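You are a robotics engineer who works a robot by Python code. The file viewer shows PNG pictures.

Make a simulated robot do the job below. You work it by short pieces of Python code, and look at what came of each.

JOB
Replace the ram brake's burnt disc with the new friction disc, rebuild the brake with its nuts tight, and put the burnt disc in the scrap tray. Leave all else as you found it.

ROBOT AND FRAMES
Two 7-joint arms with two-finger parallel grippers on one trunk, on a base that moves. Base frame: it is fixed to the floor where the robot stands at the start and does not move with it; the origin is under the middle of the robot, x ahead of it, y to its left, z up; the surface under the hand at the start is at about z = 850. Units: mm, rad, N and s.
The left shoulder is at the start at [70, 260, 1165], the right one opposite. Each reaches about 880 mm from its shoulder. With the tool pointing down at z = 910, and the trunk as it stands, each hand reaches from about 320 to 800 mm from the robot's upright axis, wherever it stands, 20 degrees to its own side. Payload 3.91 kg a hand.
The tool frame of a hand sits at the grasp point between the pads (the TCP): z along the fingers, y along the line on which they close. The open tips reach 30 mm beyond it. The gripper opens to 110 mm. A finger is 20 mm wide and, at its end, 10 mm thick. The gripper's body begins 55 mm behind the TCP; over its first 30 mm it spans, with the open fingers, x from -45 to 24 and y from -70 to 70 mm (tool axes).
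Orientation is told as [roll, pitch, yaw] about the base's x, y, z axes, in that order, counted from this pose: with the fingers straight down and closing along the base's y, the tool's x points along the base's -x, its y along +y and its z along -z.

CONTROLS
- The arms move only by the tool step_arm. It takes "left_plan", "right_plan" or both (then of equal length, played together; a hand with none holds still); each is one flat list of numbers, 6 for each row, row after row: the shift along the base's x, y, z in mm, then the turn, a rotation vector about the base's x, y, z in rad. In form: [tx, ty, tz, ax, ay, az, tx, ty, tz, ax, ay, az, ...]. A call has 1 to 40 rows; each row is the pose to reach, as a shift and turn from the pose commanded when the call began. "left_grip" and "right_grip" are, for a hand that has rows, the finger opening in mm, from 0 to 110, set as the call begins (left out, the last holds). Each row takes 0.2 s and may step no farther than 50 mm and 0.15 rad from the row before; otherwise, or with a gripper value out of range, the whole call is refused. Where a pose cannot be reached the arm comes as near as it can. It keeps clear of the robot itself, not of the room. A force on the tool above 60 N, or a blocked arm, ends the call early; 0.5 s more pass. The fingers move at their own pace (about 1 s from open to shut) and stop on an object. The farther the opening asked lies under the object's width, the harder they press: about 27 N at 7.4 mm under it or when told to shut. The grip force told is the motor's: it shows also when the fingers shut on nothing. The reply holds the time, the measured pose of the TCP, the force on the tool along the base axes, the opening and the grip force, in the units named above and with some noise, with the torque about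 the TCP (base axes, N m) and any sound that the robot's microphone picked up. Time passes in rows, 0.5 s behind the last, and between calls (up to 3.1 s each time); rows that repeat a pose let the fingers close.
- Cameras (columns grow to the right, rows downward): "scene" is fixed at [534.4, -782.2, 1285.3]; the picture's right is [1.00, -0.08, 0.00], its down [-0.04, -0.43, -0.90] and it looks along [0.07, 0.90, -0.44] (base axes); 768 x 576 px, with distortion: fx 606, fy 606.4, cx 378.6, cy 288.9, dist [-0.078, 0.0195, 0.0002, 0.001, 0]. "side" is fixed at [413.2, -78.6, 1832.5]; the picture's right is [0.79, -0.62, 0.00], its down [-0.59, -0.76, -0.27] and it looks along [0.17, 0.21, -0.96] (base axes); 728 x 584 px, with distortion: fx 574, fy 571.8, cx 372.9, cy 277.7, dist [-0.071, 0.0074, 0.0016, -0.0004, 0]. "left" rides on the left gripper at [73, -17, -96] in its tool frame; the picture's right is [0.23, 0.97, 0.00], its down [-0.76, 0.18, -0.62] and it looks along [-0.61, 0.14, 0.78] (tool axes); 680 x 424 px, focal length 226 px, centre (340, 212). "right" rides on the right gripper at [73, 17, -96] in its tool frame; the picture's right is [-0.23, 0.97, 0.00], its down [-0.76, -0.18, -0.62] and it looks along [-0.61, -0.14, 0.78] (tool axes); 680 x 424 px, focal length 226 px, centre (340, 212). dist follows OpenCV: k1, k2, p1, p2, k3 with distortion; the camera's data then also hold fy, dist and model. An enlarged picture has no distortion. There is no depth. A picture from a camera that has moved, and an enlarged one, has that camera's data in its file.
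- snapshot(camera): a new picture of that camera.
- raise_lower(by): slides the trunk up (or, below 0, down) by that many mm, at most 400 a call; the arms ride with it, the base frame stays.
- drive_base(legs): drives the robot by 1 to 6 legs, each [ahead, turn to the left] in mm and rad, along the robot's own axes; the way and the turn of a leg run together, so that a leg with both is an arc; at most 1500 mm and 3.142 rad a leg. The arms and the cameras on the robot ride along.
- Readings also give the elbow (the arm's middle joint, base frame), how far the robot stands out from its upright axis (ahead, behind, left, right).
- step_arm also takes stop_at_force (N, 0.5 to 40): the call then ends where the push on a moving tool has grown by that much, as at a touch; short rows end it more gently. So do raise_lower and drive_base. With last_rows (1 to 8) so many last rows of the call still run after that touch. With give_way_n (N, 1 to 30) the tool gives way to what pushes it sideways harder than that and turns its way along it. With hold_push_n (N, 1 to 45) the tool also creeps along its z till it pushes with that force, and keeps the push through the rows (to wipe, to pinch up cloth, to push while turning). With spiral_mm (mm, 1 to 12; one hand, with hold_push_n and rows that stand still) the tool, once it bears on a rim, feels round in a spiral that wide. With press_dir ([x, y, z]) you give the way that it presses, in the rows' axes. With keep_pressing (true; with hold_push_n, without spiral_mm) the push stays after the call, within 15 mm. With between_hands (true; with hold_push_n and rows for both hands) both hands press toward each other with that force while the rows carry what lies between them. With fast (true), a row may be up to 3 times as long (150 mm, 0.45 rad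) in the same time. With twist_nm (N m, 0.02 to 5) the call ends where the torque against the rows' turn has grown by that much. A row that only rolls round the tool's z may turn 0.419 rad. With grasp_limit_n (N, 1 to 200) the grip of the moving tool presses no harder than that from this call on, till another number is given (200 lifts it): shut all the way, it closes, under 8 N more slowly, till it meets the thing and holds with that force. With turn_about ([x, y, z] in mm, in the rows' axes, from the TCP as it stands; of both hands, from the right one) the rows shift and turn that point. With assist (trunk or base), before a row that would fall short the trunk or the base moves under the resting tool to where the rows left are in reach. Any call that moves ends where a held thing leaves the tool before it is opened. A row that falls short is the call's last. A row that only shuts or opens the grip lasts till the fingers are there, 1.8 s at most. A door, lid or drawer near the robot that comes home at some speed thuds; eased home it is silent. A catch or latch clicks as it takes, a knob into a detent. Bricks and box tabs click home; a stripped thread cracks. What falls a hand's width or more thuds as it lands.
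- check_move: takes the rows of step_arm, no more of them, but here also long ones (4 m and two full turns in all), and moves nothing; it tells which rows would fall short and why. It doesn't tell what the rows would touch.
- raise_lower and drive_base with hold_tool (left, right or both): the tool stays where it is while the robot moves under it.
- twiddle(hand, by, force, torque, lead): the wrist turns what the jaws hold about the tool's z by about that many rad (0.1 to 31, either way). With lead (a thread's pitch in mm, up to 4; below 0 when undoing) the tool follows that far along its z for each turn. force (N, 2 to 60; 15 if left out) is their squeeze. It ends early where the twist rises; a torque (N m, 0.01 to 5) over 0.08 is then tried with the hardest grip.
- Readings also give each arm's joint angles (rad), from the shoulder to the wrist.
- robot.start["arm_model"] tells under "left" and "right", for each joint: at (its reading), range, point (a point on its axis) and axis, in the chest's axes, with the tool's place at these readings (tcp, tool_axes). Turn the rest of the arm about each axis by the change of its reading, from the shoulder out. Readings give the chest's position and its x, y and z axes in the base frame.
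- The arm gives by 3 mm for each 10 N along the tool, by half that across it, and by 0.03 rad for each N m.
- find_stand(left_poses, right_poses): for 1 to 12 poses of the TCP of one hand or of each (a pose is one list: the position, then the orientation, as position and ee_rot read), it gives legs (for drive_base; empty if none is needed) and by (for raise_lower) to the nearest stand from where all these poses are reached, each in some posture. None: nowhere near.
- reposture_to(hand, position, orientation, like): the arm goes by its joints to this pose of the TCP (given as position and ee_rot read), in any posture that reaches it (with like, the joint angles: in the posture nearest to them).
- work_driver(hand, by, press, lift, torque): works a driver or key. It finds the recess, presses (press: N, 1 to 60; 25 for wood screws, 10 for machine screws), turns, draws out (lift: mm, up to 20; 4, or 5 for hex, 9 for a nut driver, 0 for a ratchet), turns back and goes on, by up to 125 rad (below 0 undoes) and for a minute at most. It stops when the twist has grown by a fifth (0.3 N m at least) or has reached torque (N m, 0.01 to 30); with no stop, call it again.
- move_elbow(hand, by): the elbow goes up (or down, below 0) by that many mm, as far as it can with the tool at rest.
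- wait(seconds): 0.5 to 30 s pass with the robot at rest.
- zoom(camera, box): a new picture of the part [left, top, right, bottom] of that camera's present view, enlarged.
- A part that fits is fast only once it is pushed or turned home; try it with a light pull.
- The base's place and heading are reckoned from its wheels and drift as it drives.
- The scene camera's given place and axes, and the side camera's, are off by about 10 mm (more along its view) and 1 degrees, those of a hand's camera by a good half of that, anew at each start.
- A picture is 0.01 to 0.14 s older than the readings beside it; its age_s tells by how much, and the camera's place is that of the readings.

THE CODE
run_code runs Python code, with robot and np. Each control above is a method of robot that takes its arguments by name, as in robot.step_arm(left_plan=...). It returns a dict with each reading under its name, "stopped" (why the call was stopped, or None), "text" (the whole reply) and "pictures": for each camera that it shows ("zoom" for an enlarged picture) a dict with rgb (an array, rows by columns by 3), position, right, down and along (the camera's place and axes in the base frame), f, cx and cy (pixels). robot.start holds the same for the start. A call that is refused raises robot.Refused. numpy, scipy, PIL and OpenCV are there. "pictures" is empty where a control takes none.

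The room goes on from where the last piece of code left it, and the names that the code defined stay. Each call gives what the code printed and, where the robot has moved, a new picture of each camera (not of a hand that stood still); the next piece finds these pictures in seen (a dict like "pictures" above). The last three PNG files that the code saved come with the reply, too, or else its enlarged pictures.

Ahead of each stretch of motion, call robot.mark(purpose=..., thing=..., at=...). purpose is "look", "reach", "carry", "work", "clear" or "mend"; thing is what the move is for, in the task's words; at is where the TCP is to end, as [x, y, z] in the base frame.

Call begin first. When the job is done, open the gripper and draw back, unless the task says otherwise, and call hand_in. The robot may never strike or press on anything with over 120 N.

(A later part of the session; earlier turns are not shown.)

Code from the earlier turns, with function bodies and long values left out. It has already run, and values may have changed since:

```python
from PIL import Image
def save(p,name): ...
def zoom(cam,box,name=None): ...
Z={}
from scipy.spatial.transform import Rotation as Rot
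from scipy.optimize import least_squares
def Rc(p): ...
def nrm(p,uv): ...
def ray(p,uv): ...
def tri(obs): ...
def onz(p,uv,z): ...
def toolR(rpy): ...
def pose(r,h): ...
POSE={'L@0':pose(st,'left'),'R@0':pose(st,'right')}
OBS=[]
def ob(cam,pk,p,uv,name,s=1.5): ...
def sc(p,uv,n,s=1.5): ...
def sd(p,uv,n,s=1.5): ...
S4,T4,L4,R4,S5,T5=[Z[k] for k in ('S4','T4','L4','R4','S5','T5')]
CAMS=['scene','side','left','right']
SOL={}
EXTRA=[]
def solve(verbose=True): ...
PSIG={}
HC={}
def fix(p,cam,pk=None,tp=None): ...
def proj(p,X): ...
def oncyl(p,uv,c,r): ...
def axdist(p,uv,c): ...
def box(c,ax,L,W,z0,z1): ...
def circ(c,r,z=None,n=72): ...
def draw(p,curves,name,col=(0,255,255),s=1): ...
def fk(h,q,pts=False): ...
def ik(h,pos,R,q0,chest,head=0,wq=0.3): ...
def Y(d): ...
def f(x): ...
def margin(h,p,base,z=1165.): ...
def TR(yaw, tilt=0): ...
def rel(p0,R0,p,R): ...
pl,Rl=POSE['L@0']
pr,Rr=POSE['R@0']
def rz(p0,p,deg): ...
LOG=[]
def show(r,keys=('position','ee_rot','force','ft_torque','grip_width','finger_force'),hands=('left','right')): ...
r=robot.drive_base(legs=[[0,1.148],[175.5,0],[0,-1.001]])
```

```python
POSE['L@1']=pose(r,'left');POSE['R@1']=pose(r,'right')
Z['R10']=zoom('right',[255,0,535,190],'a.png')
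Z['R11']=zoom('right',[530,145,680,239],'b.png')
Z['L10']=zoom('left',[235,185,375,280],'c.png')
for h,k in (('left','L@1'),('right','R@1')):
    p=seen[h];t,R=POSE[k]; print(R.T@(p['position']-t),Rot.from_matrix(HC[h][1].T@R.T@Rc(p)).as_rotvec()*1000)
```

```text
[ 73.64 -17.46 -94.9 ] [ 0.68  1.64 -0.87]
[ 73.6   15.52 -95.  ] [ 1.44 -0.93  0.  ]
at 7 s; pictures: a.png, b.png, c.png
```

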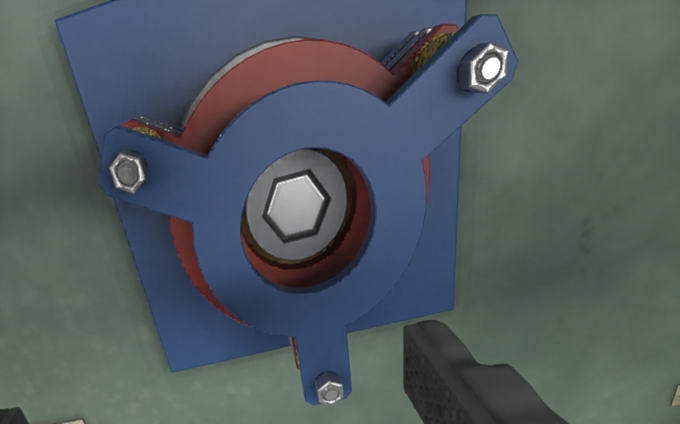

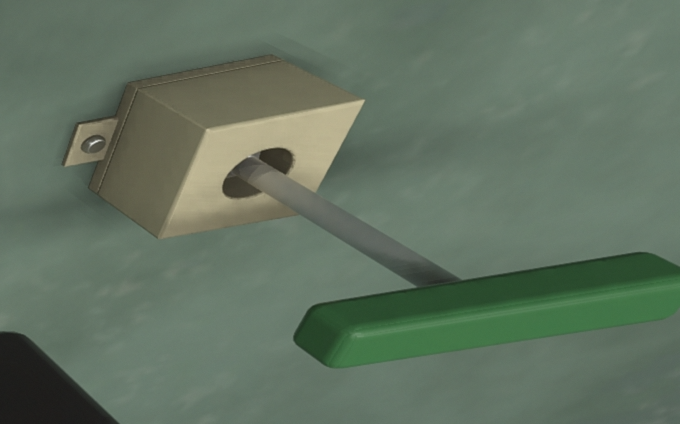

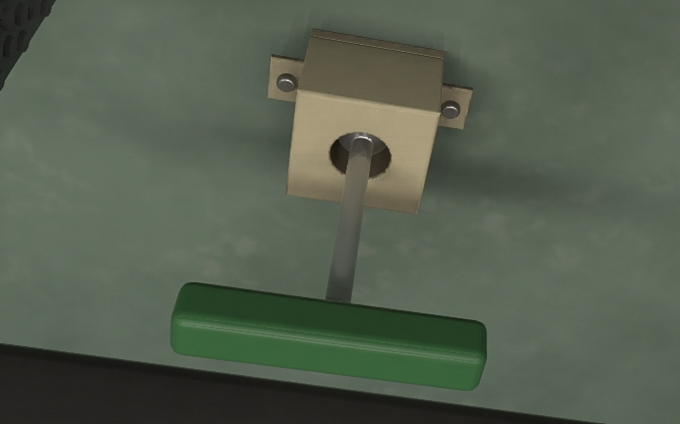

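```python
Z['R12']=zoom('right',[280,50,420,137],'a.png')
Z['S10']=zoom('scene',[280,50,400,140],'b.png')
Z['L11']=zoom('left',[0,0,200,125],'c.png')
```

```text
at 7 s; pictures: a.png, b.png, c.png
```

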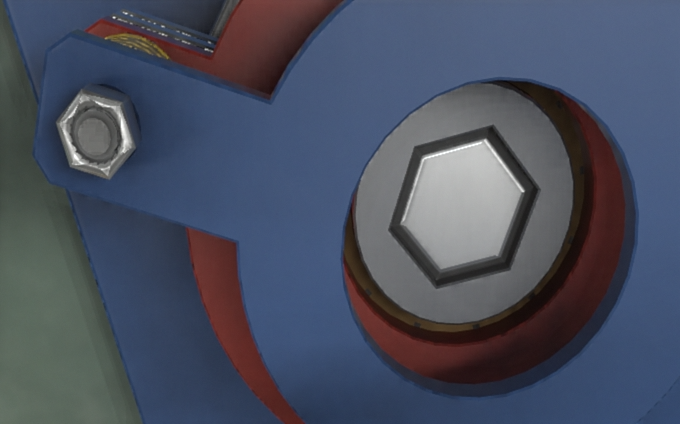

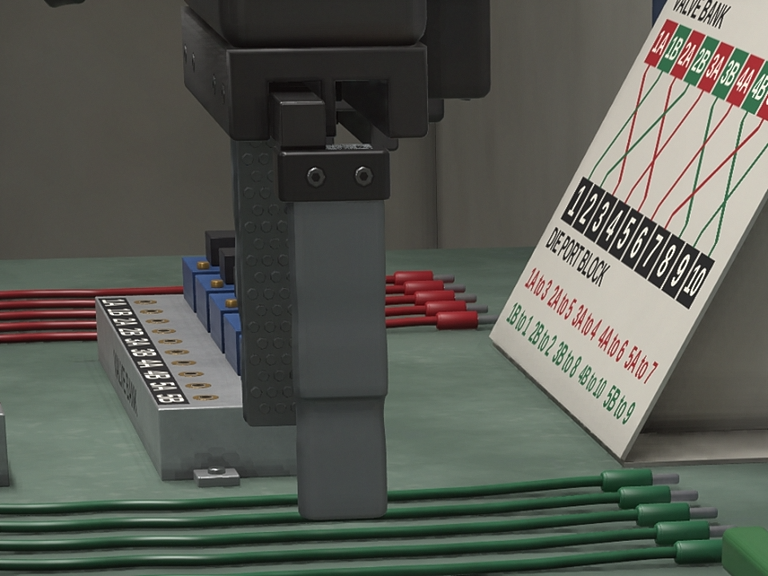

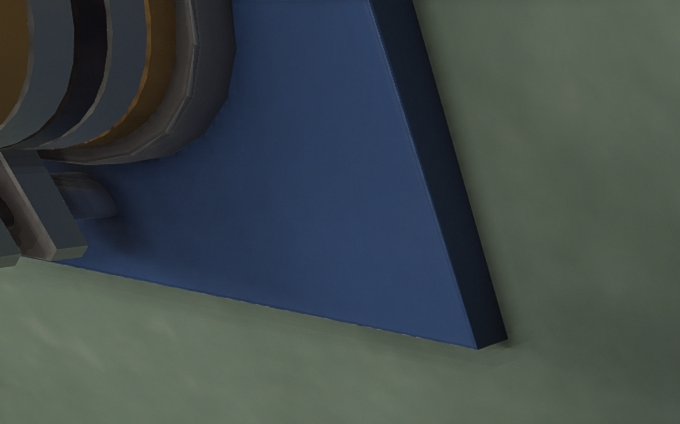

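```python
def rr(p,uv,n,k,s=1.5): ob('right',k,p,uv,n,s)
def ll(p,uv,n,k,s=1.5): ob('left',k,p,uv,n,s)
p=Z['R10']
for uv,n in [((126,172),'A'),((330,391),'B'),((491,68),'C'),((56,21),'P1'),((171,372),'P2'),((454,309),'P4')]: rr(p,uv,n,'R@1',1.2)
rr(Z['R12'],(93,133),'A','R@1')
p=Z['R11']
for uv,n in [((206,129),'H1'),((160,239),'H2'),((365,99),'H3'),((94,144),'Hs')]: rr(p,uv,n,'R@1',2)
p=Z['L10']
for uv,n in [((298,90),'H1'),((287,193),'H2'),((440,113),'H3'),((418,213),'H4'),((286,85),'Hs')]: ll(p,uv,n,'L@1',2)
ll(Z['L11'],(477,349),'P4','L@1',2)
sc(Z['S10'],(316,176),('scr','R@1',1),2);sc(Z['S10'],(364,176),('scr','R@1',-1),2);sc(Z['S10'],(343,519),('tool','R@1',0,-64,30),3);sc(Z['S10'],(243,425),('tip','R@1',1,1,55.),4)
import inspect
POSE0={k:POSE[k] for k in ('L@0','R@0')}
def solve(verbose=True):
    names=sorted({o[6] for o in OBS if isinstance(o[6],str)})
    pks=sorted(POSE)
    x0=[];idx={}
    def add(n,v):
        idx[n]=slice(len(x0),len(x0)+len(v)); x0.extend(SOL.get(n,v))
    for c in CAMS: add(c,[0]*6)
    for k in pks: add(k,[0]*6)
    for n in names:
        if n in SOL: add(n,SOL[n]); continue
        A=np.eye(3)*1e-6;b=np.array([500,200,900.])*1e-6
        for o in OBS:
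            if o[6]==n:
                d=o[3]@np.r_[o[4],1];d/=np.linalg.norm(d);M=np.eye(3)-np.outer(d,d);A+=M;b+=M@o[2]
        add(n,np.linalg.solve(A,b))
    add('gr',[725,30,885,62,-0.45]);add('scr',[5.5,-75,-45]);add('tipg',[10,0,30]);add('drift',[0,0,0])
    def PS(x,k):
        t,R=POSE[k];d=x[idx[k]];R=Rot.from_rotvec(d[3:]).as_matrix()@R;t=t+d[:3]
        if k.endswith('@0'):
            w=x[idx['drift']];Q=Rot.from_rotvec([0,0,w[2]/1000]).as_matrix();t=Q@t+[w[0],w[1],0];R=Q@R
        return t,R
    def P(x,n,ps):
        if isinstance(n,str): return x[idx[n]]
        if n[0]=='g':
            g=x[idx['gr']];a=g[4]+n[1]*np.pi/6; return np.array([g[0]+g[3]*np.cos(a),g[1]+g[3]*np.sin(a),g[2]])
        t,R=ps[n[1]]
        if n[0]=='tip': g=x[idx['tipg']]; v=np.array([n[2]*g[0],n[3]*(n[4]+g[1]),g[2]])
        elif n[0]=='tool': v=np.array(n[2:5],float)
        elif n[0]=='scr': g=x[idx['scr']]; v=np.array([n[2]*g[0],g[1]+(n[3] if len(n)>3 else 0),g[2]])
        return t+R@v
    def res(x,split=False):
        r=[];cc={};ps={k:PS(x,k) for k in pks}
        for cam,pk,t,R,n,s,name in OBS:
            key=(cam,pk)
            if key not in cc:
                c=x[idx[cam]]
                if pk is not None:
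                    tt,RR=ps[pk];t=tt+RR@HC[cam][0];R=RR@HC[cam][1]
                cc[key]=(t+R@c[:3],R@Rot.from_rotvec(c[3:]).as_matrix())
            t2,R2=cc[key]
            q=R2.T@(P(x,name,ps)-t2); r.extend((q[:2]/q[2]-n)/s)
        no=len(r)
        for c in CAMS:
            v=x[idx[c]];k=1.3 if c in('scene','side') else 0.55
            r.extend(v/(k*np.array([7,7,14,.012,.012,.012])))
        for k in pks: r.extend(x[idx[k]]/np.array(PSIG.get(k,[.6,.6,.6,.0015,.0015,.0015])))
        r.extend((x[idx['tipg']]-[10,0,30])/np.array([.5,.5,.5]));r.extend(x[idx['drift']]/20)
        p=lambda n:x[idx[n]]
        r.extend([(p('A')[2]-p('B')[2])/.2,(p('A')[2]-p('C')[2])/.2])
        for a in ('P2','P3','P4'): r.append((p(a)[2]-p('P1')[2])/.2)
        for a in ('Q2','Q3'): r.append((p(a)[2]-p('Q1')[2])/.2)
        for a in ('H2','H3','H4'): r.append((p(a)[2]-p('H1')[2])/.2)
        r.extend((p('P1')-p('P1b'))[:2]/.2);r.extend((p('P2')-p('P2b'))[:2]/.2);r.append((p('P1b')[2]-p('P2b')[2])/.2)
        r.append((p('c1')[2]-p('c2')[2])/.3)
        for f in EXTRA: r.extend(f(p))
        return (np.array(r),no) if split else np.array(r)
    s=least_squares(res,np.array(x0,float),loss='soft_l1',f_scale=2,x_scale='jac')
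    for n in idx: SOL[n]=s.x[idx[n]].copy()
    cov=np.linalg.pinv(s.jac.T@s.jac);sdv=np.sqrt(np.diag(cov))
    r,no=res(s.x,True)
    if verbose:
        print('rms',np.sqrt(np.mean(r[:no]**2)))
        for i,o in enumerate(OBS):
            if np.hypot(*r[2*i:2*i+2])>2.5: print('  big',o[0],o[1],o[6],r[2*i:2*i+2])
        for n in idx:
            if verbose is True or n in verbose:
                v=SOL[n].copy();e=sdv[idx[n]].copy()
                if len(v)==6: v[3:]*=1000;e[3:]*=1000
                print(n,v,'+-',e)
EXTRA.append(lambda p:[(np.linalg.norm(p(a)-p(b))-80*3**.5)/.25 for a,b in ('AB','BC','CA')])
solve()
```

```text
rms 0.4222578367030961
  big right R@1 B [0.64 2.79]
scene [ -3.65  -4.66  14.74 -12.06  -9.78 -12.59] +- [2.31 1.29 2.44 1.27 2.04 1.7 ]
side [  0.69   3.37   0.8    6.66  -0.18 -14.47] +- [1.91 2.09 1.68 2.18 2.01 2.21]
left [ 4.13 -2.73  0.14  0.16  3.22  7.05] +- [0.41 0.5  0.66 2.55 2.23 1.9 ]
right [ 2.6   3.55 -2.78  8.53 -0.73 -3.81] +- [0.44 0.49 0.6  2.26 2.18 1.8 ]
L@0 [-0.08 -0.27 -0.45  0.07  0.34 -0.3 ] +- [0.53 0.53 0.47 1.39 1.4  1.38]
L@1 [ 0.02  0.18  0.12  0.47 -0.25 -0.15] +- [0.56 0.57 0.56 1.45 1.45 1.43]
R@0 [ 0.08  0.28 -0.01  0.51 -0.31  0.19] +- [0.53 0.53 0.46 1.28 1.27 1.37]
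R@1 [ 0.   -0.19  0.32 -0.97  0.49  0.06] +- [0.55 0.56 0.41 1.35 1.29 1.4 ]
A [470.9  181.04 989.06] +- [0.65 0.63 0.59]
B [579.64 266.95 989.09] +- [0.64 0.68 0.6 ]
C [450.98 318.19 989.1 ] +- [0.65 0.65 0.6 ]
G1 [687.   571.55 979.19] +- [1.44 2.26 1.75]
G2 [673.98 658.63 979.19] +- [1.56 2.51 1.88]
H1 [659.21 587.75 888.8 ] +- [1.12 0.89 1.03]
H2 [708.51 595.54 888.82] +- [1.21 0.95 1.04]
H3 [651.98 637.25 888.81] +- [1.17 0.98 1.04]
H4 [701.87 644.46 888.76] +- [1.39 1.14 1.04]
Hs [684.79 584.2  854.83] +- [1.17 1.   1.17]
P1 [412.77 137.29 866.52] +- [0.82 0.86 0.76]
P1b [412.73 137.28 849.52] +- [0.83 0.87 0.86]
P2 [619.81 167.41 866.51] +- [0.84 0.91 0.77]
P2b [619.84 167.42 849.54] +- [0.84 0.93 0.86]
P3 [382.25 344.11 866.53] +- [0.88 1.1  0.78]
P4 [588.79 375.08 866.53] +- [0.85 0.8  0.78]
Q1 [679.05 -26.63 853.55] +- [1.05 1.01 0.82]
Q2 [787.84 -10.2  853.58] +- [1.18 1.16 0.84]
Q3 [663.04  82.46 853.48] +- [0.92 0.9  0.83]
c1 [823.5  329.36 855.3 ] +- [1.48 1.91 1.44]
c2 [914.22 -80.68 855.3 ] +- [1.75 1.78 1.43]
c3 [1059.95  -48.74 1115.5 ] +- [1.94 1.83 1.3 ]
gr [725.42  35.74 877.66  62.86  -0.38] +- [0.97 0.95 0.77 0.15 0.  ]
scr [  5.56 -71.13 -48.7 ] +- [0.15 0.72 0.5 ]
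tipg [ 9.86  0.7  29.75] +- [0.16 0.25 0.42]
drift [-4.66  0.73  0.06] +- [0.9  1.49 2.27]
at 7 s; pictures: none, as the robot has not moved
```

```python
A,B,C=[SOL[k].copy() for k in 'ABC'];CEN=(A+B+C)/3
Hc=np.mean([SOL['H%d'%i] for i in (1,2,3,4)],0);print(CEN,Hc)
l10=fix(Z['L10'],'left','L@1');r11=fix(Z['R11'],'right','R@1');t5=fix(T5,'side');s5=fix(S5,'scene')
G=np.array([680.4,615.6,979.3]);ga=np.radians(98.4)
cv=box(G,ga,90,16,965.3,979.3)+[circ(Hc,11)]
draw(l10,cv,'a.png');draw(r11,cv,'b.png');draw(t5,cv,'c.png')
CUR={};YAW={'left':7.6,'right':7.6}
CAMOFF={'left':np.array([73.3,-17.4,-94.8]),'right':np.array([73.3,16.8,-94.9])}
def upd(r):
    LOG.append(r)
    for h in ('left','right'):
        if h+'_position' not in r: continue
        t,R=pose(r,h);CUR[h]=(t,R)
        y=np.degrees(r[h+'_ee_rot'][2])
        # unwrap the yaw by joint 7
        q=r[h+'_joint angles'];q0=list(q);q0[6]=0
        R0=fk(h,q0)[1];y0=np.degrees(np.arctan2(-R0[1,0],-R0[0,0]))+7.55
        y0=(y0+160+180)%360-180-160
        g=y0+np.degrees(q[6])*(1 if h=='left' else -1)
        YAW[h]=y+360*round((g-y)/360)
    return r
upd(r);print(CUR,YAW)
from scipy.interpolate import PchipInterpolator
def tiltvec(R,yaw): return Rot.from_matrix(R@Y(yaw).T).as_rotvec()
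def curve(h,wps,rnd=25):
    # wps: list of (pos,yaw[,tiltvec]); gives a dense path with rounded corners
    t0,R0=CUR[h];S=[np.r_[t0,YAW[h],tiltvec(R0,YAW[h])]]
    for w in wps: S.append(np.r_[w[0],w[1],w[2] if len(w)>2 else np.zeros(3)])
    S=np.array(S,float);D=[S[0]]
    def ln(a,b): return max(np.linalg.norm(a[:3]-b[:3]),(np.radians(abs(a[3]-b[3]))+np.linalg.norm(a[4:]-b[4:]))*310,1e-6)
    for i in range(1,len(S)):
        if i<len(S)-1:
            la,lb=ln(S[i-1],S[i]),ln(S[i],S[i+1]);rd=rnd[i-1] if np.ndim(rnd) else rnd
            a=S[i]+(S[i-1]-S[i])*min(.5,rd/la);b=S[i]+(S[i+1]-S[i])*min(.5,rd/lb)
            for u in np.linspace(0,1,12): D.append((1-u)**2*a+2*u*(1-u)*S[i]+u*u*b)
        else: D.append(S[i])
    D=np.array(D);s=np.r_[0,np.cumsum([ln(D[i],D[i+1]) for i in range(len(D)-1)])]
    return D,s
def prof(L,v,acc=14,n=None):
    # distances per row with ramps
    if n is None:
        n=1
        while sum(min(v,acc*(i+.7),acc*(n-i-.3)) for i in range(n))<L: n+=1
    w=np.array([min(v,acc*(i+.7),acc*(n-i-.3)) for i in range(n)]);return np.cumsum(w)/w.sum()
def rows_of(h,D,s,u):
    t0,R0=CUR[h];out=[]
    for x in u:
        q=np.array([np.interp(x*s[-1],s,D[:,j]) for j in range(7)])
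        R=Rot.from_rotvec(q[4:]).as_matrix()@Y(q[3]);rv=Rot.from_matrix(R@R0.T).as_rotvec()
        dy=np.radians(q[3]-YAW[h]);a=np.linalg.norm(rv)
        if a>1e-6 and abs(dy)>2.5 and abs(rv[2]-dy)>3: rv=rv/a*(a-2*np.pi)
        out+=list(q[:3]-t0)+list(rv)
    return [float(x) for x in out]
def plan(left=None,right=None,v=44,acc=14,rnd=25,hold=0):
    cs={h:curve(h,w,rnd) for h,w in (('left',left),('right',right)) if w is not None}
    u=prof(max(c[1][-1] for c in cs.values()),v,acc);u=np.r_[u,[1]*hold]
    return {h+'_plan':rows_of(h,*c,u) for h,c in cs.items()}
def go(left=None,right=None,v=44,acc=14,rnd=25,hold=0,quiet=False,**kw):
    pl=plan(left,right,v,acc,rnd,hold)
    r=upd(robot.step_arm(**pl,**kw))
    if not quiet: show(r,hands=[h for h in ('left','right') if h+'_plan' in pl])
    return r
def grip(left=None,right=None,n=1,**kw):
    a={}
    for h,w in (('left',left),('right',right)):
        if w is not None: a[h+'_plan']=[0.]*6*n;a[h+'_grip']=w
    r=upd(robot.step_arm(**a,**kw));show(r,hands=[h for h in ('left','right') if h+'_plan' in a]);return r
pl=plan(left=[([660,613,1010],8.4),([680.4,615.6,972],8.4)],right=[([660,0,1080],-111.7)])
print(len(pl['left_plan'])/6,robot.check_move(**pl)['text'])
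```

```text
[500.5  255.4  989.08] [680.39 616.25 888.8 ]
{'left': (array([ 514.9,  600.5, 1072.7]), array([[-0.99, -0.13,  0.  ],
       [-0.13,  0.99,  0.  ],
       [ 0.  ,  0.  , -1.  ]])), 'right': (array([ 518.3,  211.4, 1121.1]), array([[-0.99, -0.13,  0.  ],
       [-0.13,  0.99,  0.  ],
       [ 0.  ,  0.  , -1.  ]]))} {'left': np.float64(7.563042895726867), 'right': np.float64(7.563042895726867)}
18.0 every row is in reach
at 7 s; pictures: scene, side, a.png, b.png, c.png
```

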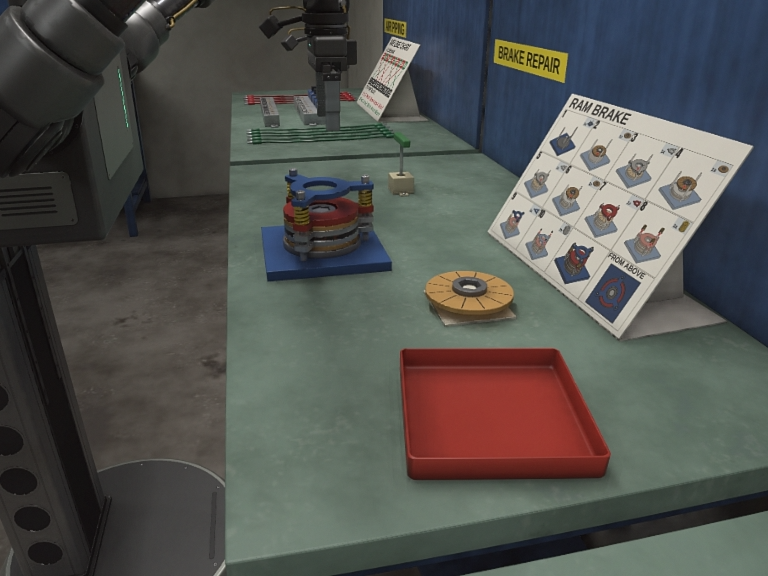

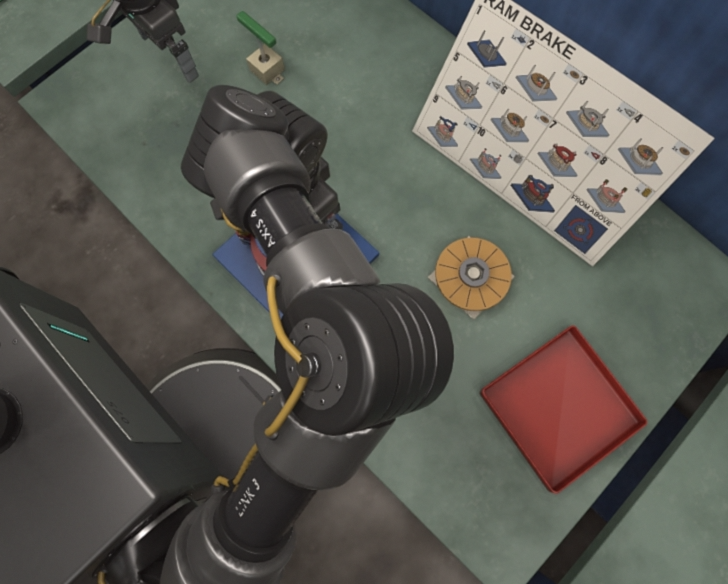

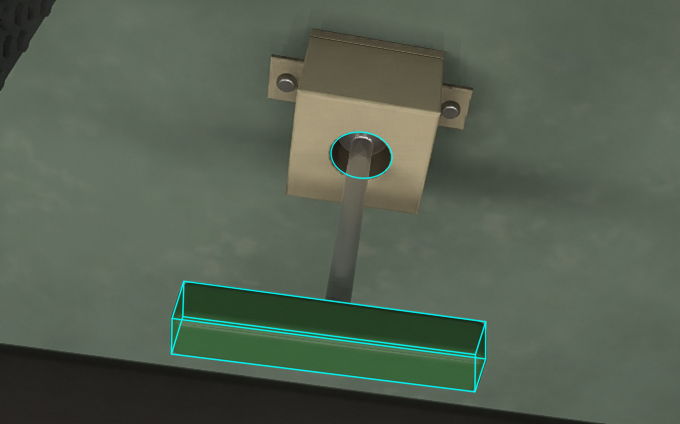

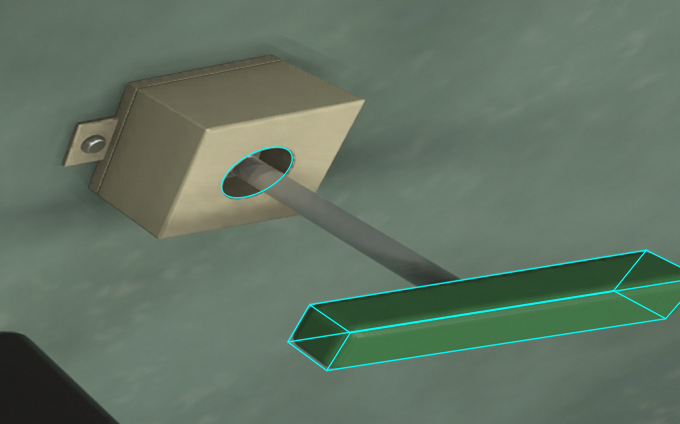

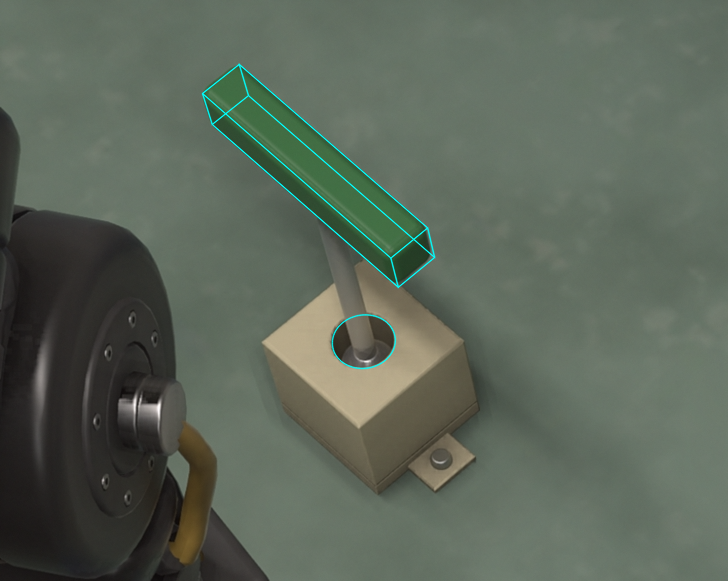

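```python
robot.mark(purpose='reach',thing='T-handle wrench',at=[680.4,616,972])
r=go(left=[([660,613,1010],8.4),([680.4,616,972],8.4)],right=[([660,0,1080],-111.7)])
print(r['pictures'].keys())
def camtcp(h,p):
    Rr=Rot.from_matrix(Rc(p)).as_matrix()@HC[h][1].T
    return np.array(p['position'])-Rr@CAMOFF[h],Rr
def hz(h,box,name=None):
    p=zoom(h,box,name);t,R=camtcp(h,p);t1,R1=CUR[h]
    tp=((t+t1)/2,Rot.from_matrix([R,R1]).mean().as_matrix())
    q=fix(p,h,tp=tp);q['tp']=tp;q['raw']=p;return q
def fz(cam,box,name=None):
    p=zoom(cam,box,name);q=fix(p,cam);q['raw']=p;return q
p=hz('left',[200,110,480,285]);print(p['tp'][0],r['chest position'])
draw(p,cv,'a.png')
```

```text
t 11.4 stopped: None
  left [680.9, 617.8, 971.6] [-0.002, -0.002, 0.149] [0.2, -0.6, 0.6] [-0.01, 0.02, 0.0] 110.0 0.0 j7 2.094
  right [658.9, -2.5, 1081.3] [-0.001, 0.004, -1.952] [0.5, -1.0, -0.1] [0.01, 0.01, 0.03] 110.2 0.0 j7 -1.569
  > left joints allow a turn about the tool's z of: [5.236, -1.047]
  > right joints allow a turn about the tool's z of: [4.538, -1.571]
dict_keys([])
[681.43 617.29 972.11] [64.5, 155.0, 1162.9]
at 11 s; pictures: scene, right, left, side, a.png
```

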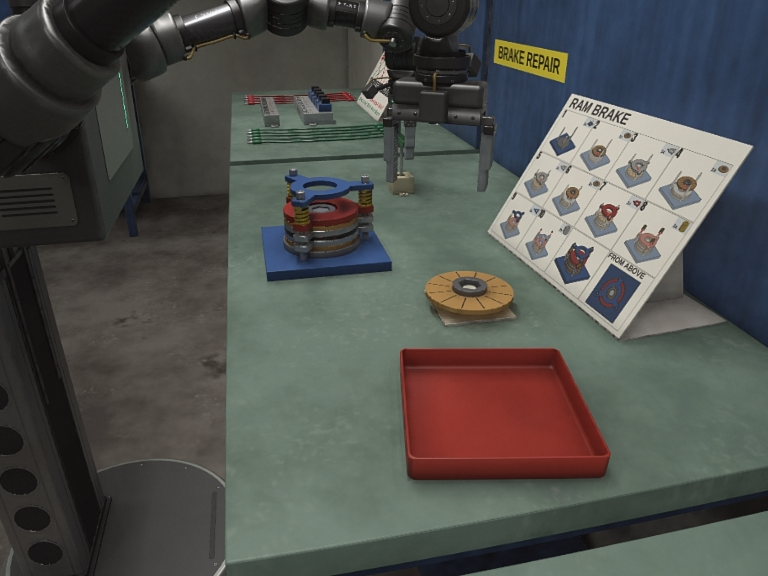

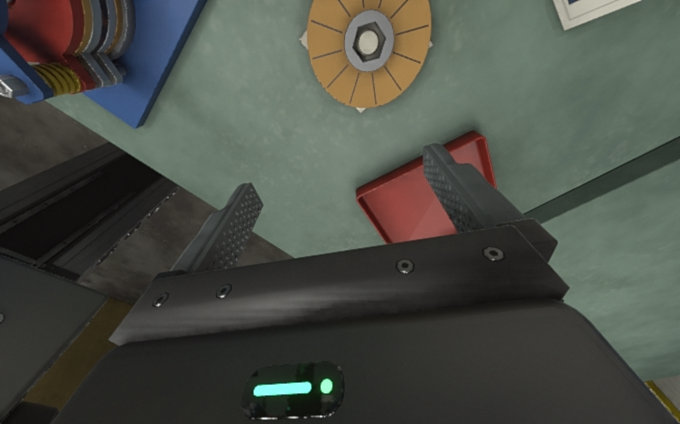

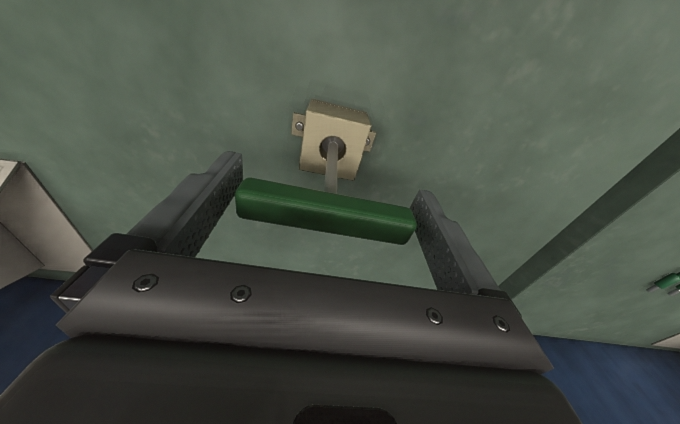

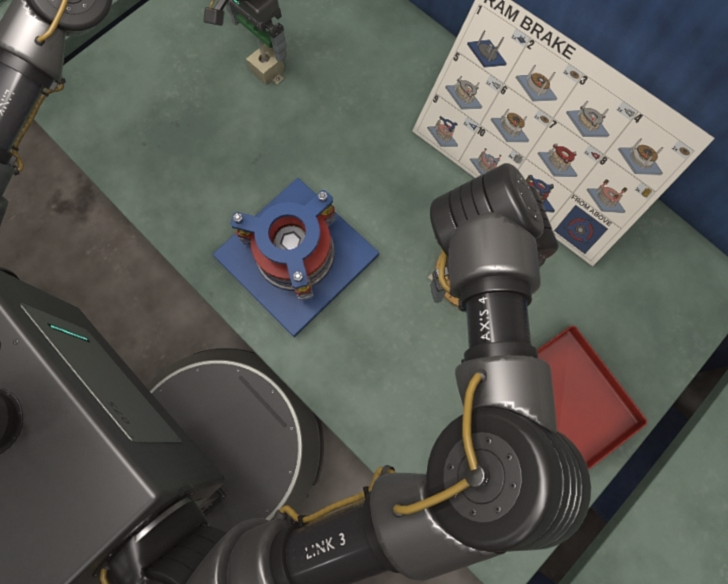

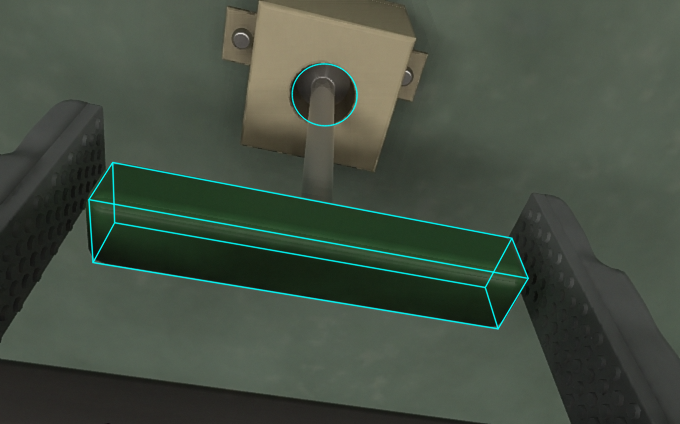

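```python
r=upd(robot.step_arm(left_plan=[-0.7,-1.8,0,0,0,0]*3,left_grip=0));show(r,hands=['left'])
p=hz('left',[200,110,480,285]);print(p['tp'][0]);draw(p,cv,'a.png')
WPICK=p['tp'][0].copy()
```

```text
t 12.5 stopped: None
  left [680.3, 613.9, 972.0] [-0.003, -0.002, 0.147] [-0.1, -0.6, 0.3] [0.01, 0.03, 0.03] 91.5 27.0 j7 2.1
  > left joints allow a turn about the tool's z of: [5.236, -1.047]
[680.85 614.66 973.03]
at 13 s; pictures: scene, left, side, a.png
```

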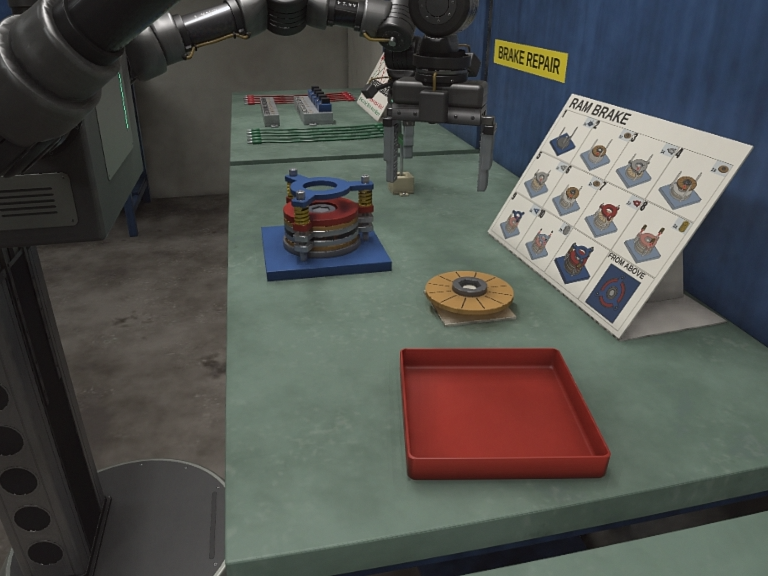

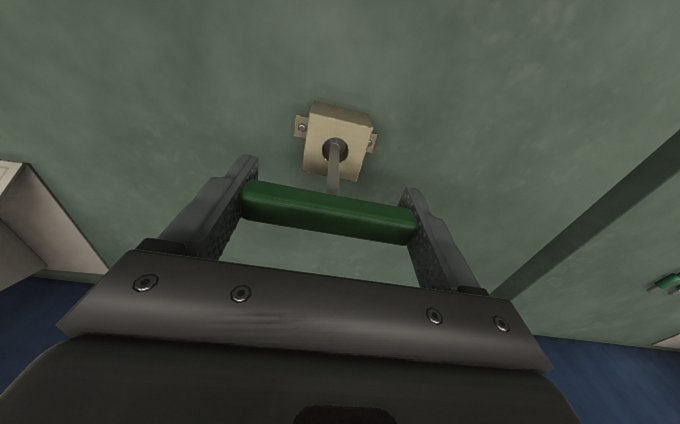

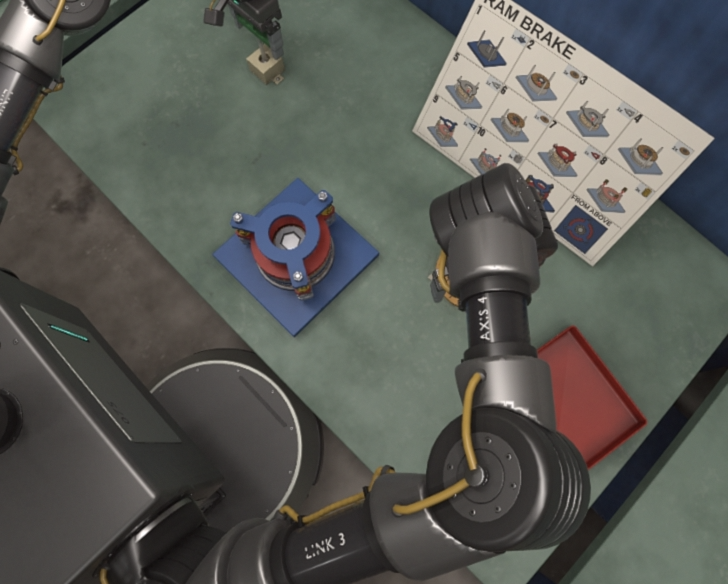

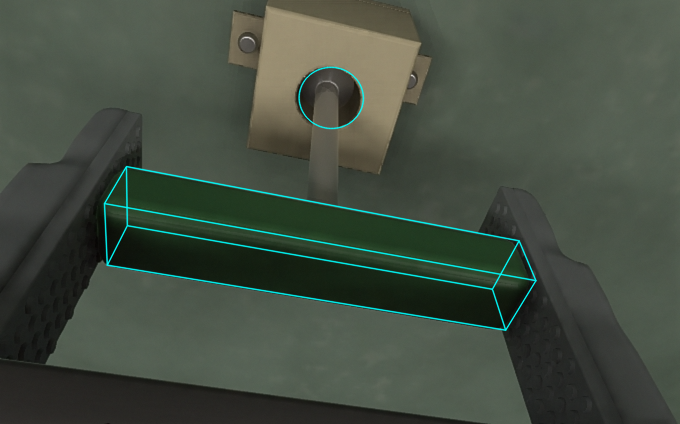

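```python
WPICK=np.array([680.6,615.3,972.5])
CUR['left']=(WPICK.copy(),CUR['left'][1])
robot.mark(purpose='carry',thing='T-handle wrench to nut',at=[C[0],C[1],1124])
w=[(WPICK+[0,0,75],8.4),([C[0]+40,C[1]+70,1140],-110),([C[0],C[1],1124],-140)]
print(robot.check_move(**plan(left=w))['text'])
r=go(left=w)
print(r['left_joint angles'],r['chest position'],YAW)
pa=fz('scene',[250,120,350,195],'a.png');pb=fz('side',[190,160,300,248],'b.png');pc=hz('left',[270,90,400,171],'c.png')
```

```text
every row is in reach
t 17.6 stopped: None
  left [450.1, 317.4, 1123.7] [0.008, 0.002, -2.443] [0.7, 0.4, -1.4] [-0.05, -0.01, -0.03] 91.5 27.3 j7 0.838
  > left joints allow a turn about the tool's z of: [3.84, -2.094]
[2.485, 0.283, -1.979, 2.103, -0.991, 0.681, 0.838] [65.0, 155.0, 1164.5] {'left': np.float64(-139.97358935046012), 'right': np.float64(-111.72677005051052)}
at 18 s; pictures: scene, left, side, a.png, b.png, c.png
```

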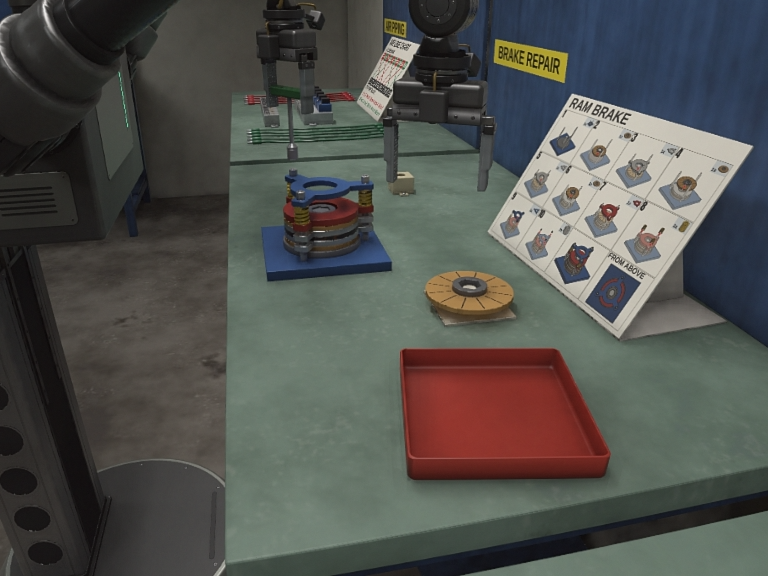

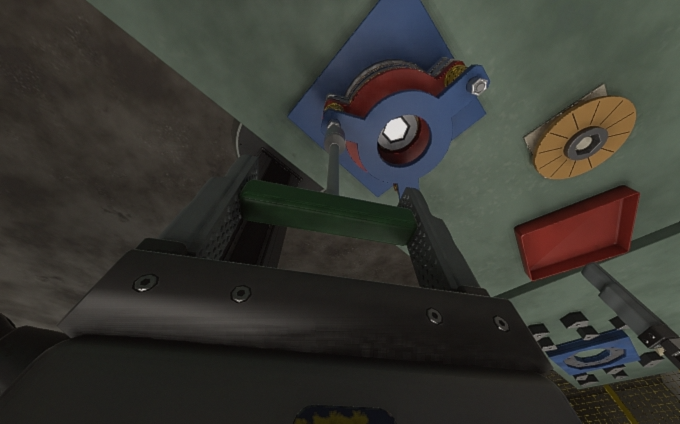

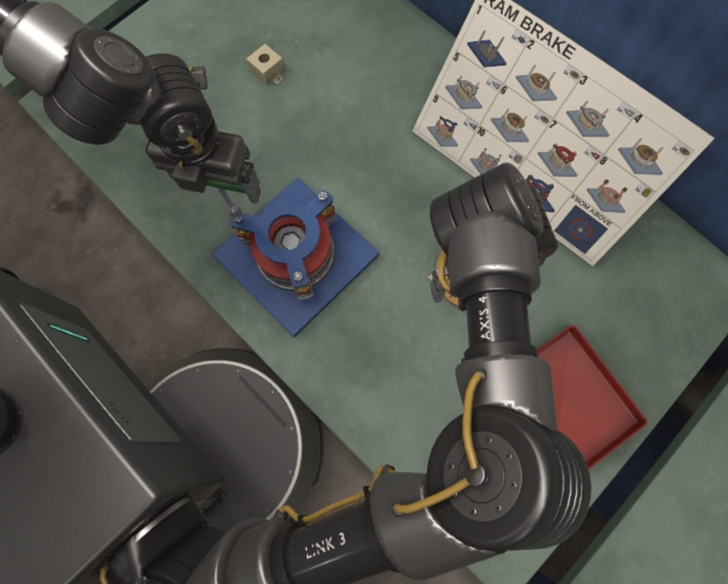

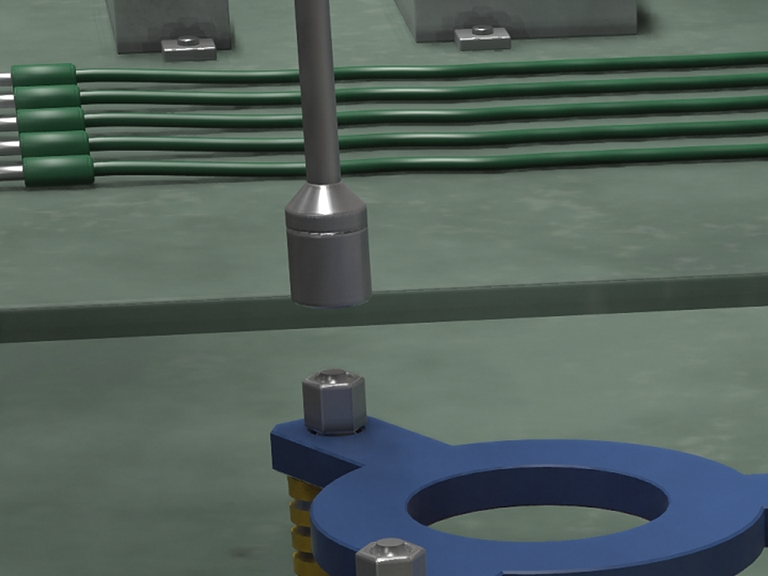

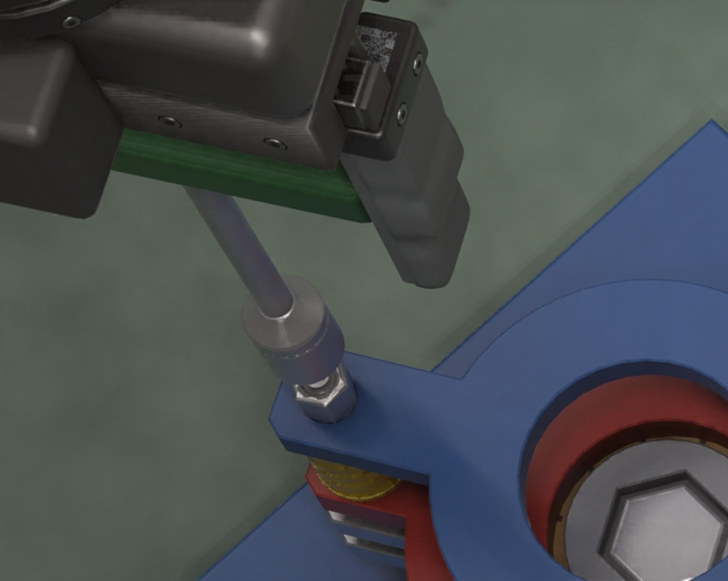

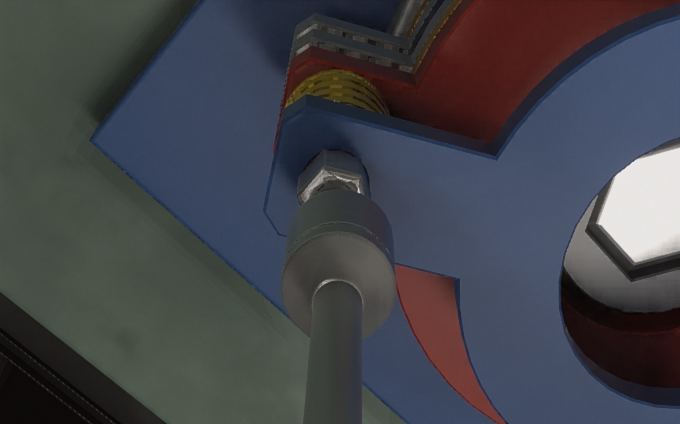

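```python
POSE['L@2']=pc['tp']
pd=hz('left',[380,0,580,125],'a.png');pe=hz('left',[500,70,660,190],'b.png')
print(tri([(pa,(330,298)),(pb,(309,350)),(pc,(339,232))]))
print('neck',tri([(pa,(324,180)),(pb,(276,304)),(pc,(338,304))]))
print(axdist(pa,(290,298),C),axdist(pa,(372,296),C))
t,R=pc['tp'];print(t,R[:,2])
tip=t+R@[0,0,117]
cs=[circ(tip,9.5),circ(tip,9.5,tip[2]+22),circ(tip,4,tip[2]+28),circ(C,3),circ(C,7.5,975)]
draw(pc,cs,'c.png')
```

```text
(array([ 451.83,  317.1 , 1007.24]), [0.3, 0.5, 0.3])
neck (array([ 451.21,  316.6 , 1035.88]), [0.8, 0.6, 0.7])
(8.95, 1007.24) (10.4, 1007.17)
[ 449.3   316.24 1124.08] [ 0.01 -0.   -1.  ]
at 18 s; pictures: a.png, b.png, c.png
```

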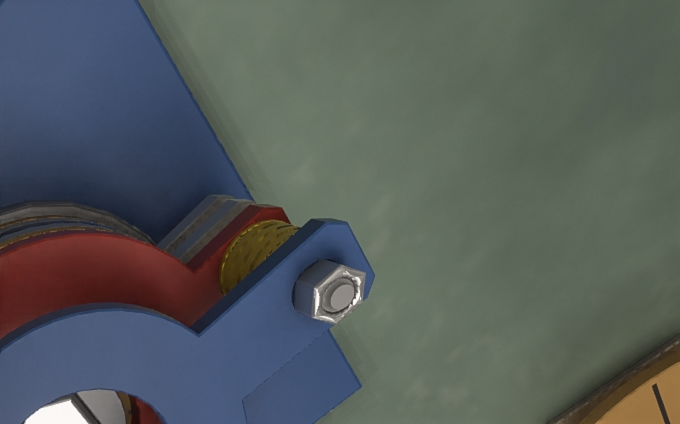

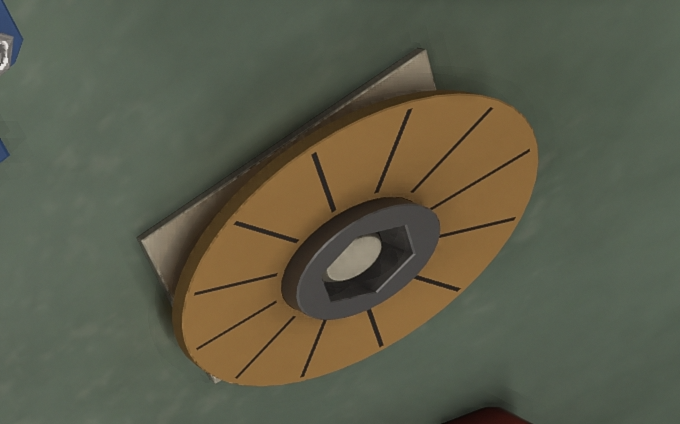

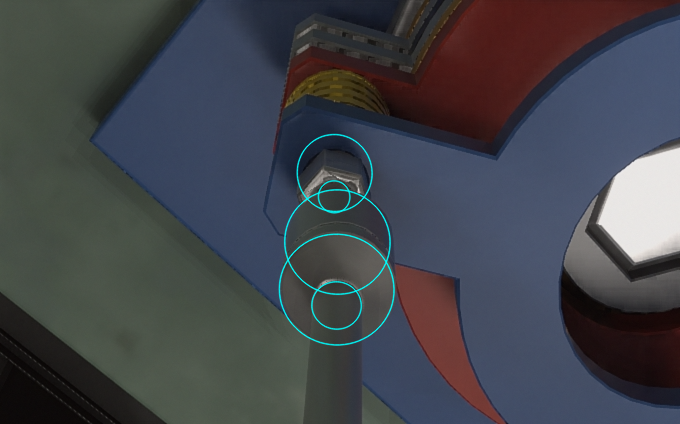

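```python
ll(pd['raw'],(342,296),'B','L@2');ll(pd['raw'],(361,384),'P2','L@2');ll(pc['raw'],(90,141),'P3','L@2')
ll(pe['raw'],(140,239),'Q3','L@2',2)
for k,uv in zip([5,4,3,2,1,0,11,10,9,8,7,6],[(195,293),(236,223),(315,153),(410,110),(491,108),(529,150),(514,219),(460,290),(381,346),(303,376),(237,378),(197,349)]):
    print(k,np.degrees(np.arctan2(*(onz(pe,uv,877.6)-SOL['gr'][:3])[1::-1])-SOL['gr'][4])/30%12,end='; ')
CUR['left']=pc['tp']
robot.mark(purpose='work',thing='nut',at=[C[0],C[1],1093])
r=go(left=[([C[0]-.4,C[1]-.2,1110],-140)])
r=upd(robot.work_driver(hand='left',by=-3.1,press=10,lift=15,torque=3));print(r['text'])
pa=fz('scene',[250,120,350,195],'a.png');pc=hz('left',[270,90,400,171],'c.png')
```

```text
5 6.05219960509892; 4 5.049339105656951; 3 4.007106973485015; 2 2.9831985872541327; 1 1.9636266285581672; 0 0.9480065136080085; 11 11.9392183141313; 10 10.96568552353875; 9 9.988741605417776; 8 9.036395947037624; 7 8.067392828747103; 6 7.069444915090663; t 18.4 stopped: None
  left [449.9, 320.7, 1109.0] [-0.005, 0.002, -2.444] [-0.2, -0.3, -1.6] [-0.05, -0.02, -0.04] 91.5 27.2 j7 0.843
  > left joints allow a turn about the tool's z of: [3.84, -2.094]
t: 82.0
left_position: [445.4, 301.3, 1091.2]
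left_ee_rot: [0.016, 0.069, -2.781]
left_force: [0.6, -1.9, -0.1]
left_ft_torque: [-0.13, -0.18, -0.04]
left_grip_width: 91.5
left_finger_force: 27.0
left_joint angles: [2.32, 0.271, -1.794, 2.178, -1.155, 0.511, 0.6]
left_elbow: [365.4, 530.7, 1416.0]
right_position: [658.6, -1.6, 1081.5]
right_ee_rot: [0.0, 0.001, -1.95]
right_force: [0.0, 0.2, -1.4]
right_ft_torque: [-0.06, -0.02, 0.01]
right_grip_width: 110.2
right_finger_force: 0.0
right_joint angles: [2.225, 0.382, -2.159, 1.536, -1.283, 0.611, -1.567]
right_elbow: [475.2, -167.8, 1369.1]
trunk travel left (down, up): [-675.0, 265.0]
robot x, y, heading: [66.6, 154.8, 0.131]
stands out: [645.0, 284.0, 404.0, 458.0]
chest position: [65.6, 156.0, 1164.2]
chest axes: [[0.9912, 0.1324, -0.0002], [-0.1324, 0.9912, -0.0005], [0.0001, 0.0005, 1.0]]
turned: -0.628
stopped: the bit has left its recess
at 82 s; pictures: scene, left, side, a.png, c.png
```

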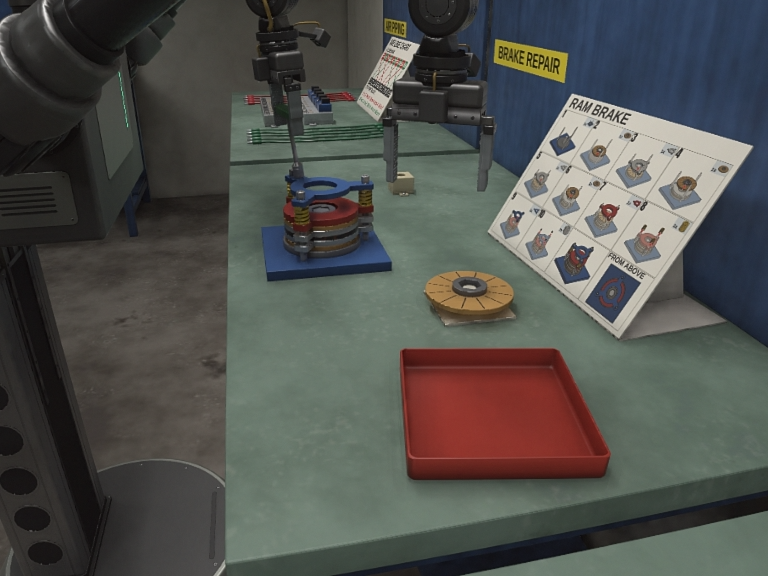

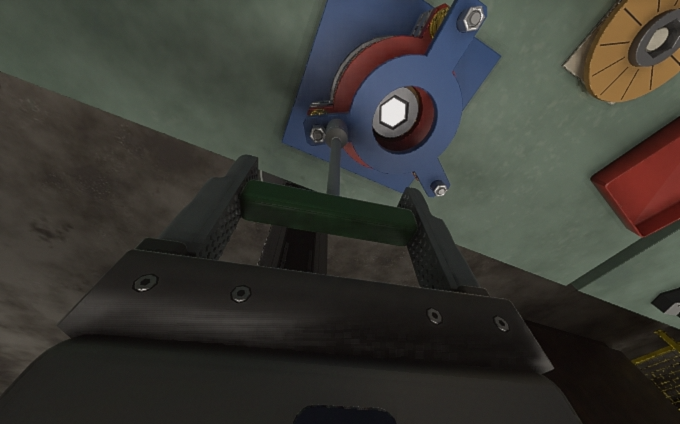

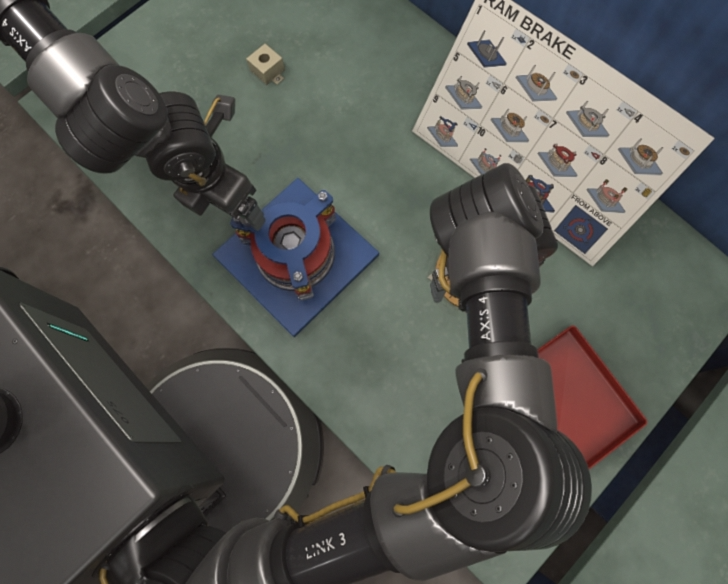

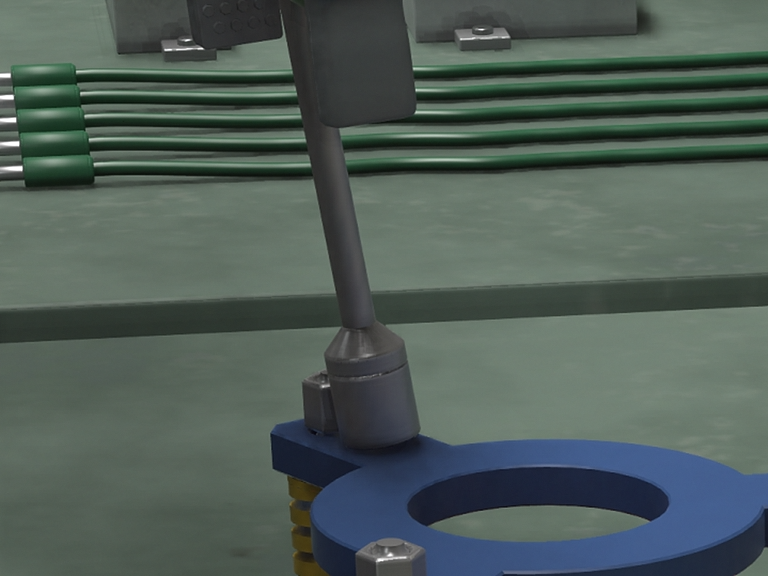

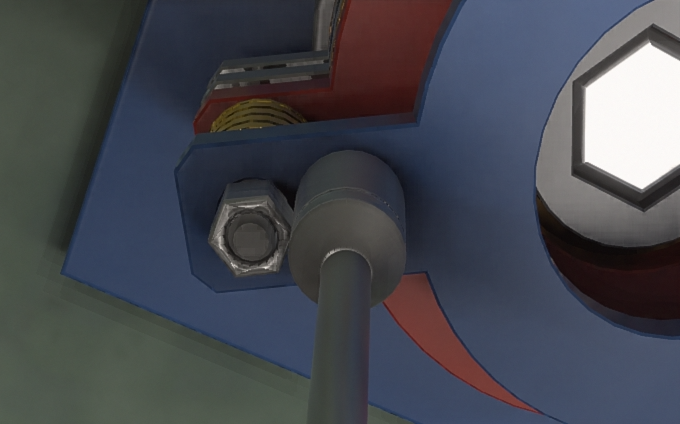

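```python
for x in LOG: print(x['t'],x['right_position'],x['chest position'],x['right_ee_rot'])
pb=fz('side',[190,160,300,248],'b.png')
pa2=fz('scene',[220,70,370,182],'a.png')
pf=hz('left',[200,110,480,285],'c.png')
print(pf['tp'][0],CUR['left'][0])
```

```text
7.3 [518.3, 211.4, 1121.1] [65.4, 156.4, 1165.3] [0.0, 0.0, 0.132]
7.3 [518.3, 211.4, 1121.1] [65.4, 156.4, 1165.3] [0.0, 0.0, 0.132]
11.4 [658.9, -2.5, 1081.3] [64.5, 155.0, 1162.9] [-0.001, 0.004, -1.952]
12.5 [658.8, -2.0, 1081.5] [64.5, 155.4, 1162.9] [0.001, 0.004, -1.95]
17.6 [659.0, -2.0, 1081.4] [65.0, 155.0, 1164.5] [0.001, 0.004, -1.95]
18.4 [658.9, -2.1, 1081.4] [64.8, 154.9, 1164.5] [0.001, 0.004, -1.95]
82.0 [658.6, -1.6, 1081.5] [65.6, 156.0, 1164.2] [0.0, 0.001, -1.95]
[ 445.61  300.81 1092.15] [ 445.4  301.3 1091.2]
at 82 s; pictures: b.png, a.png, c.png
```

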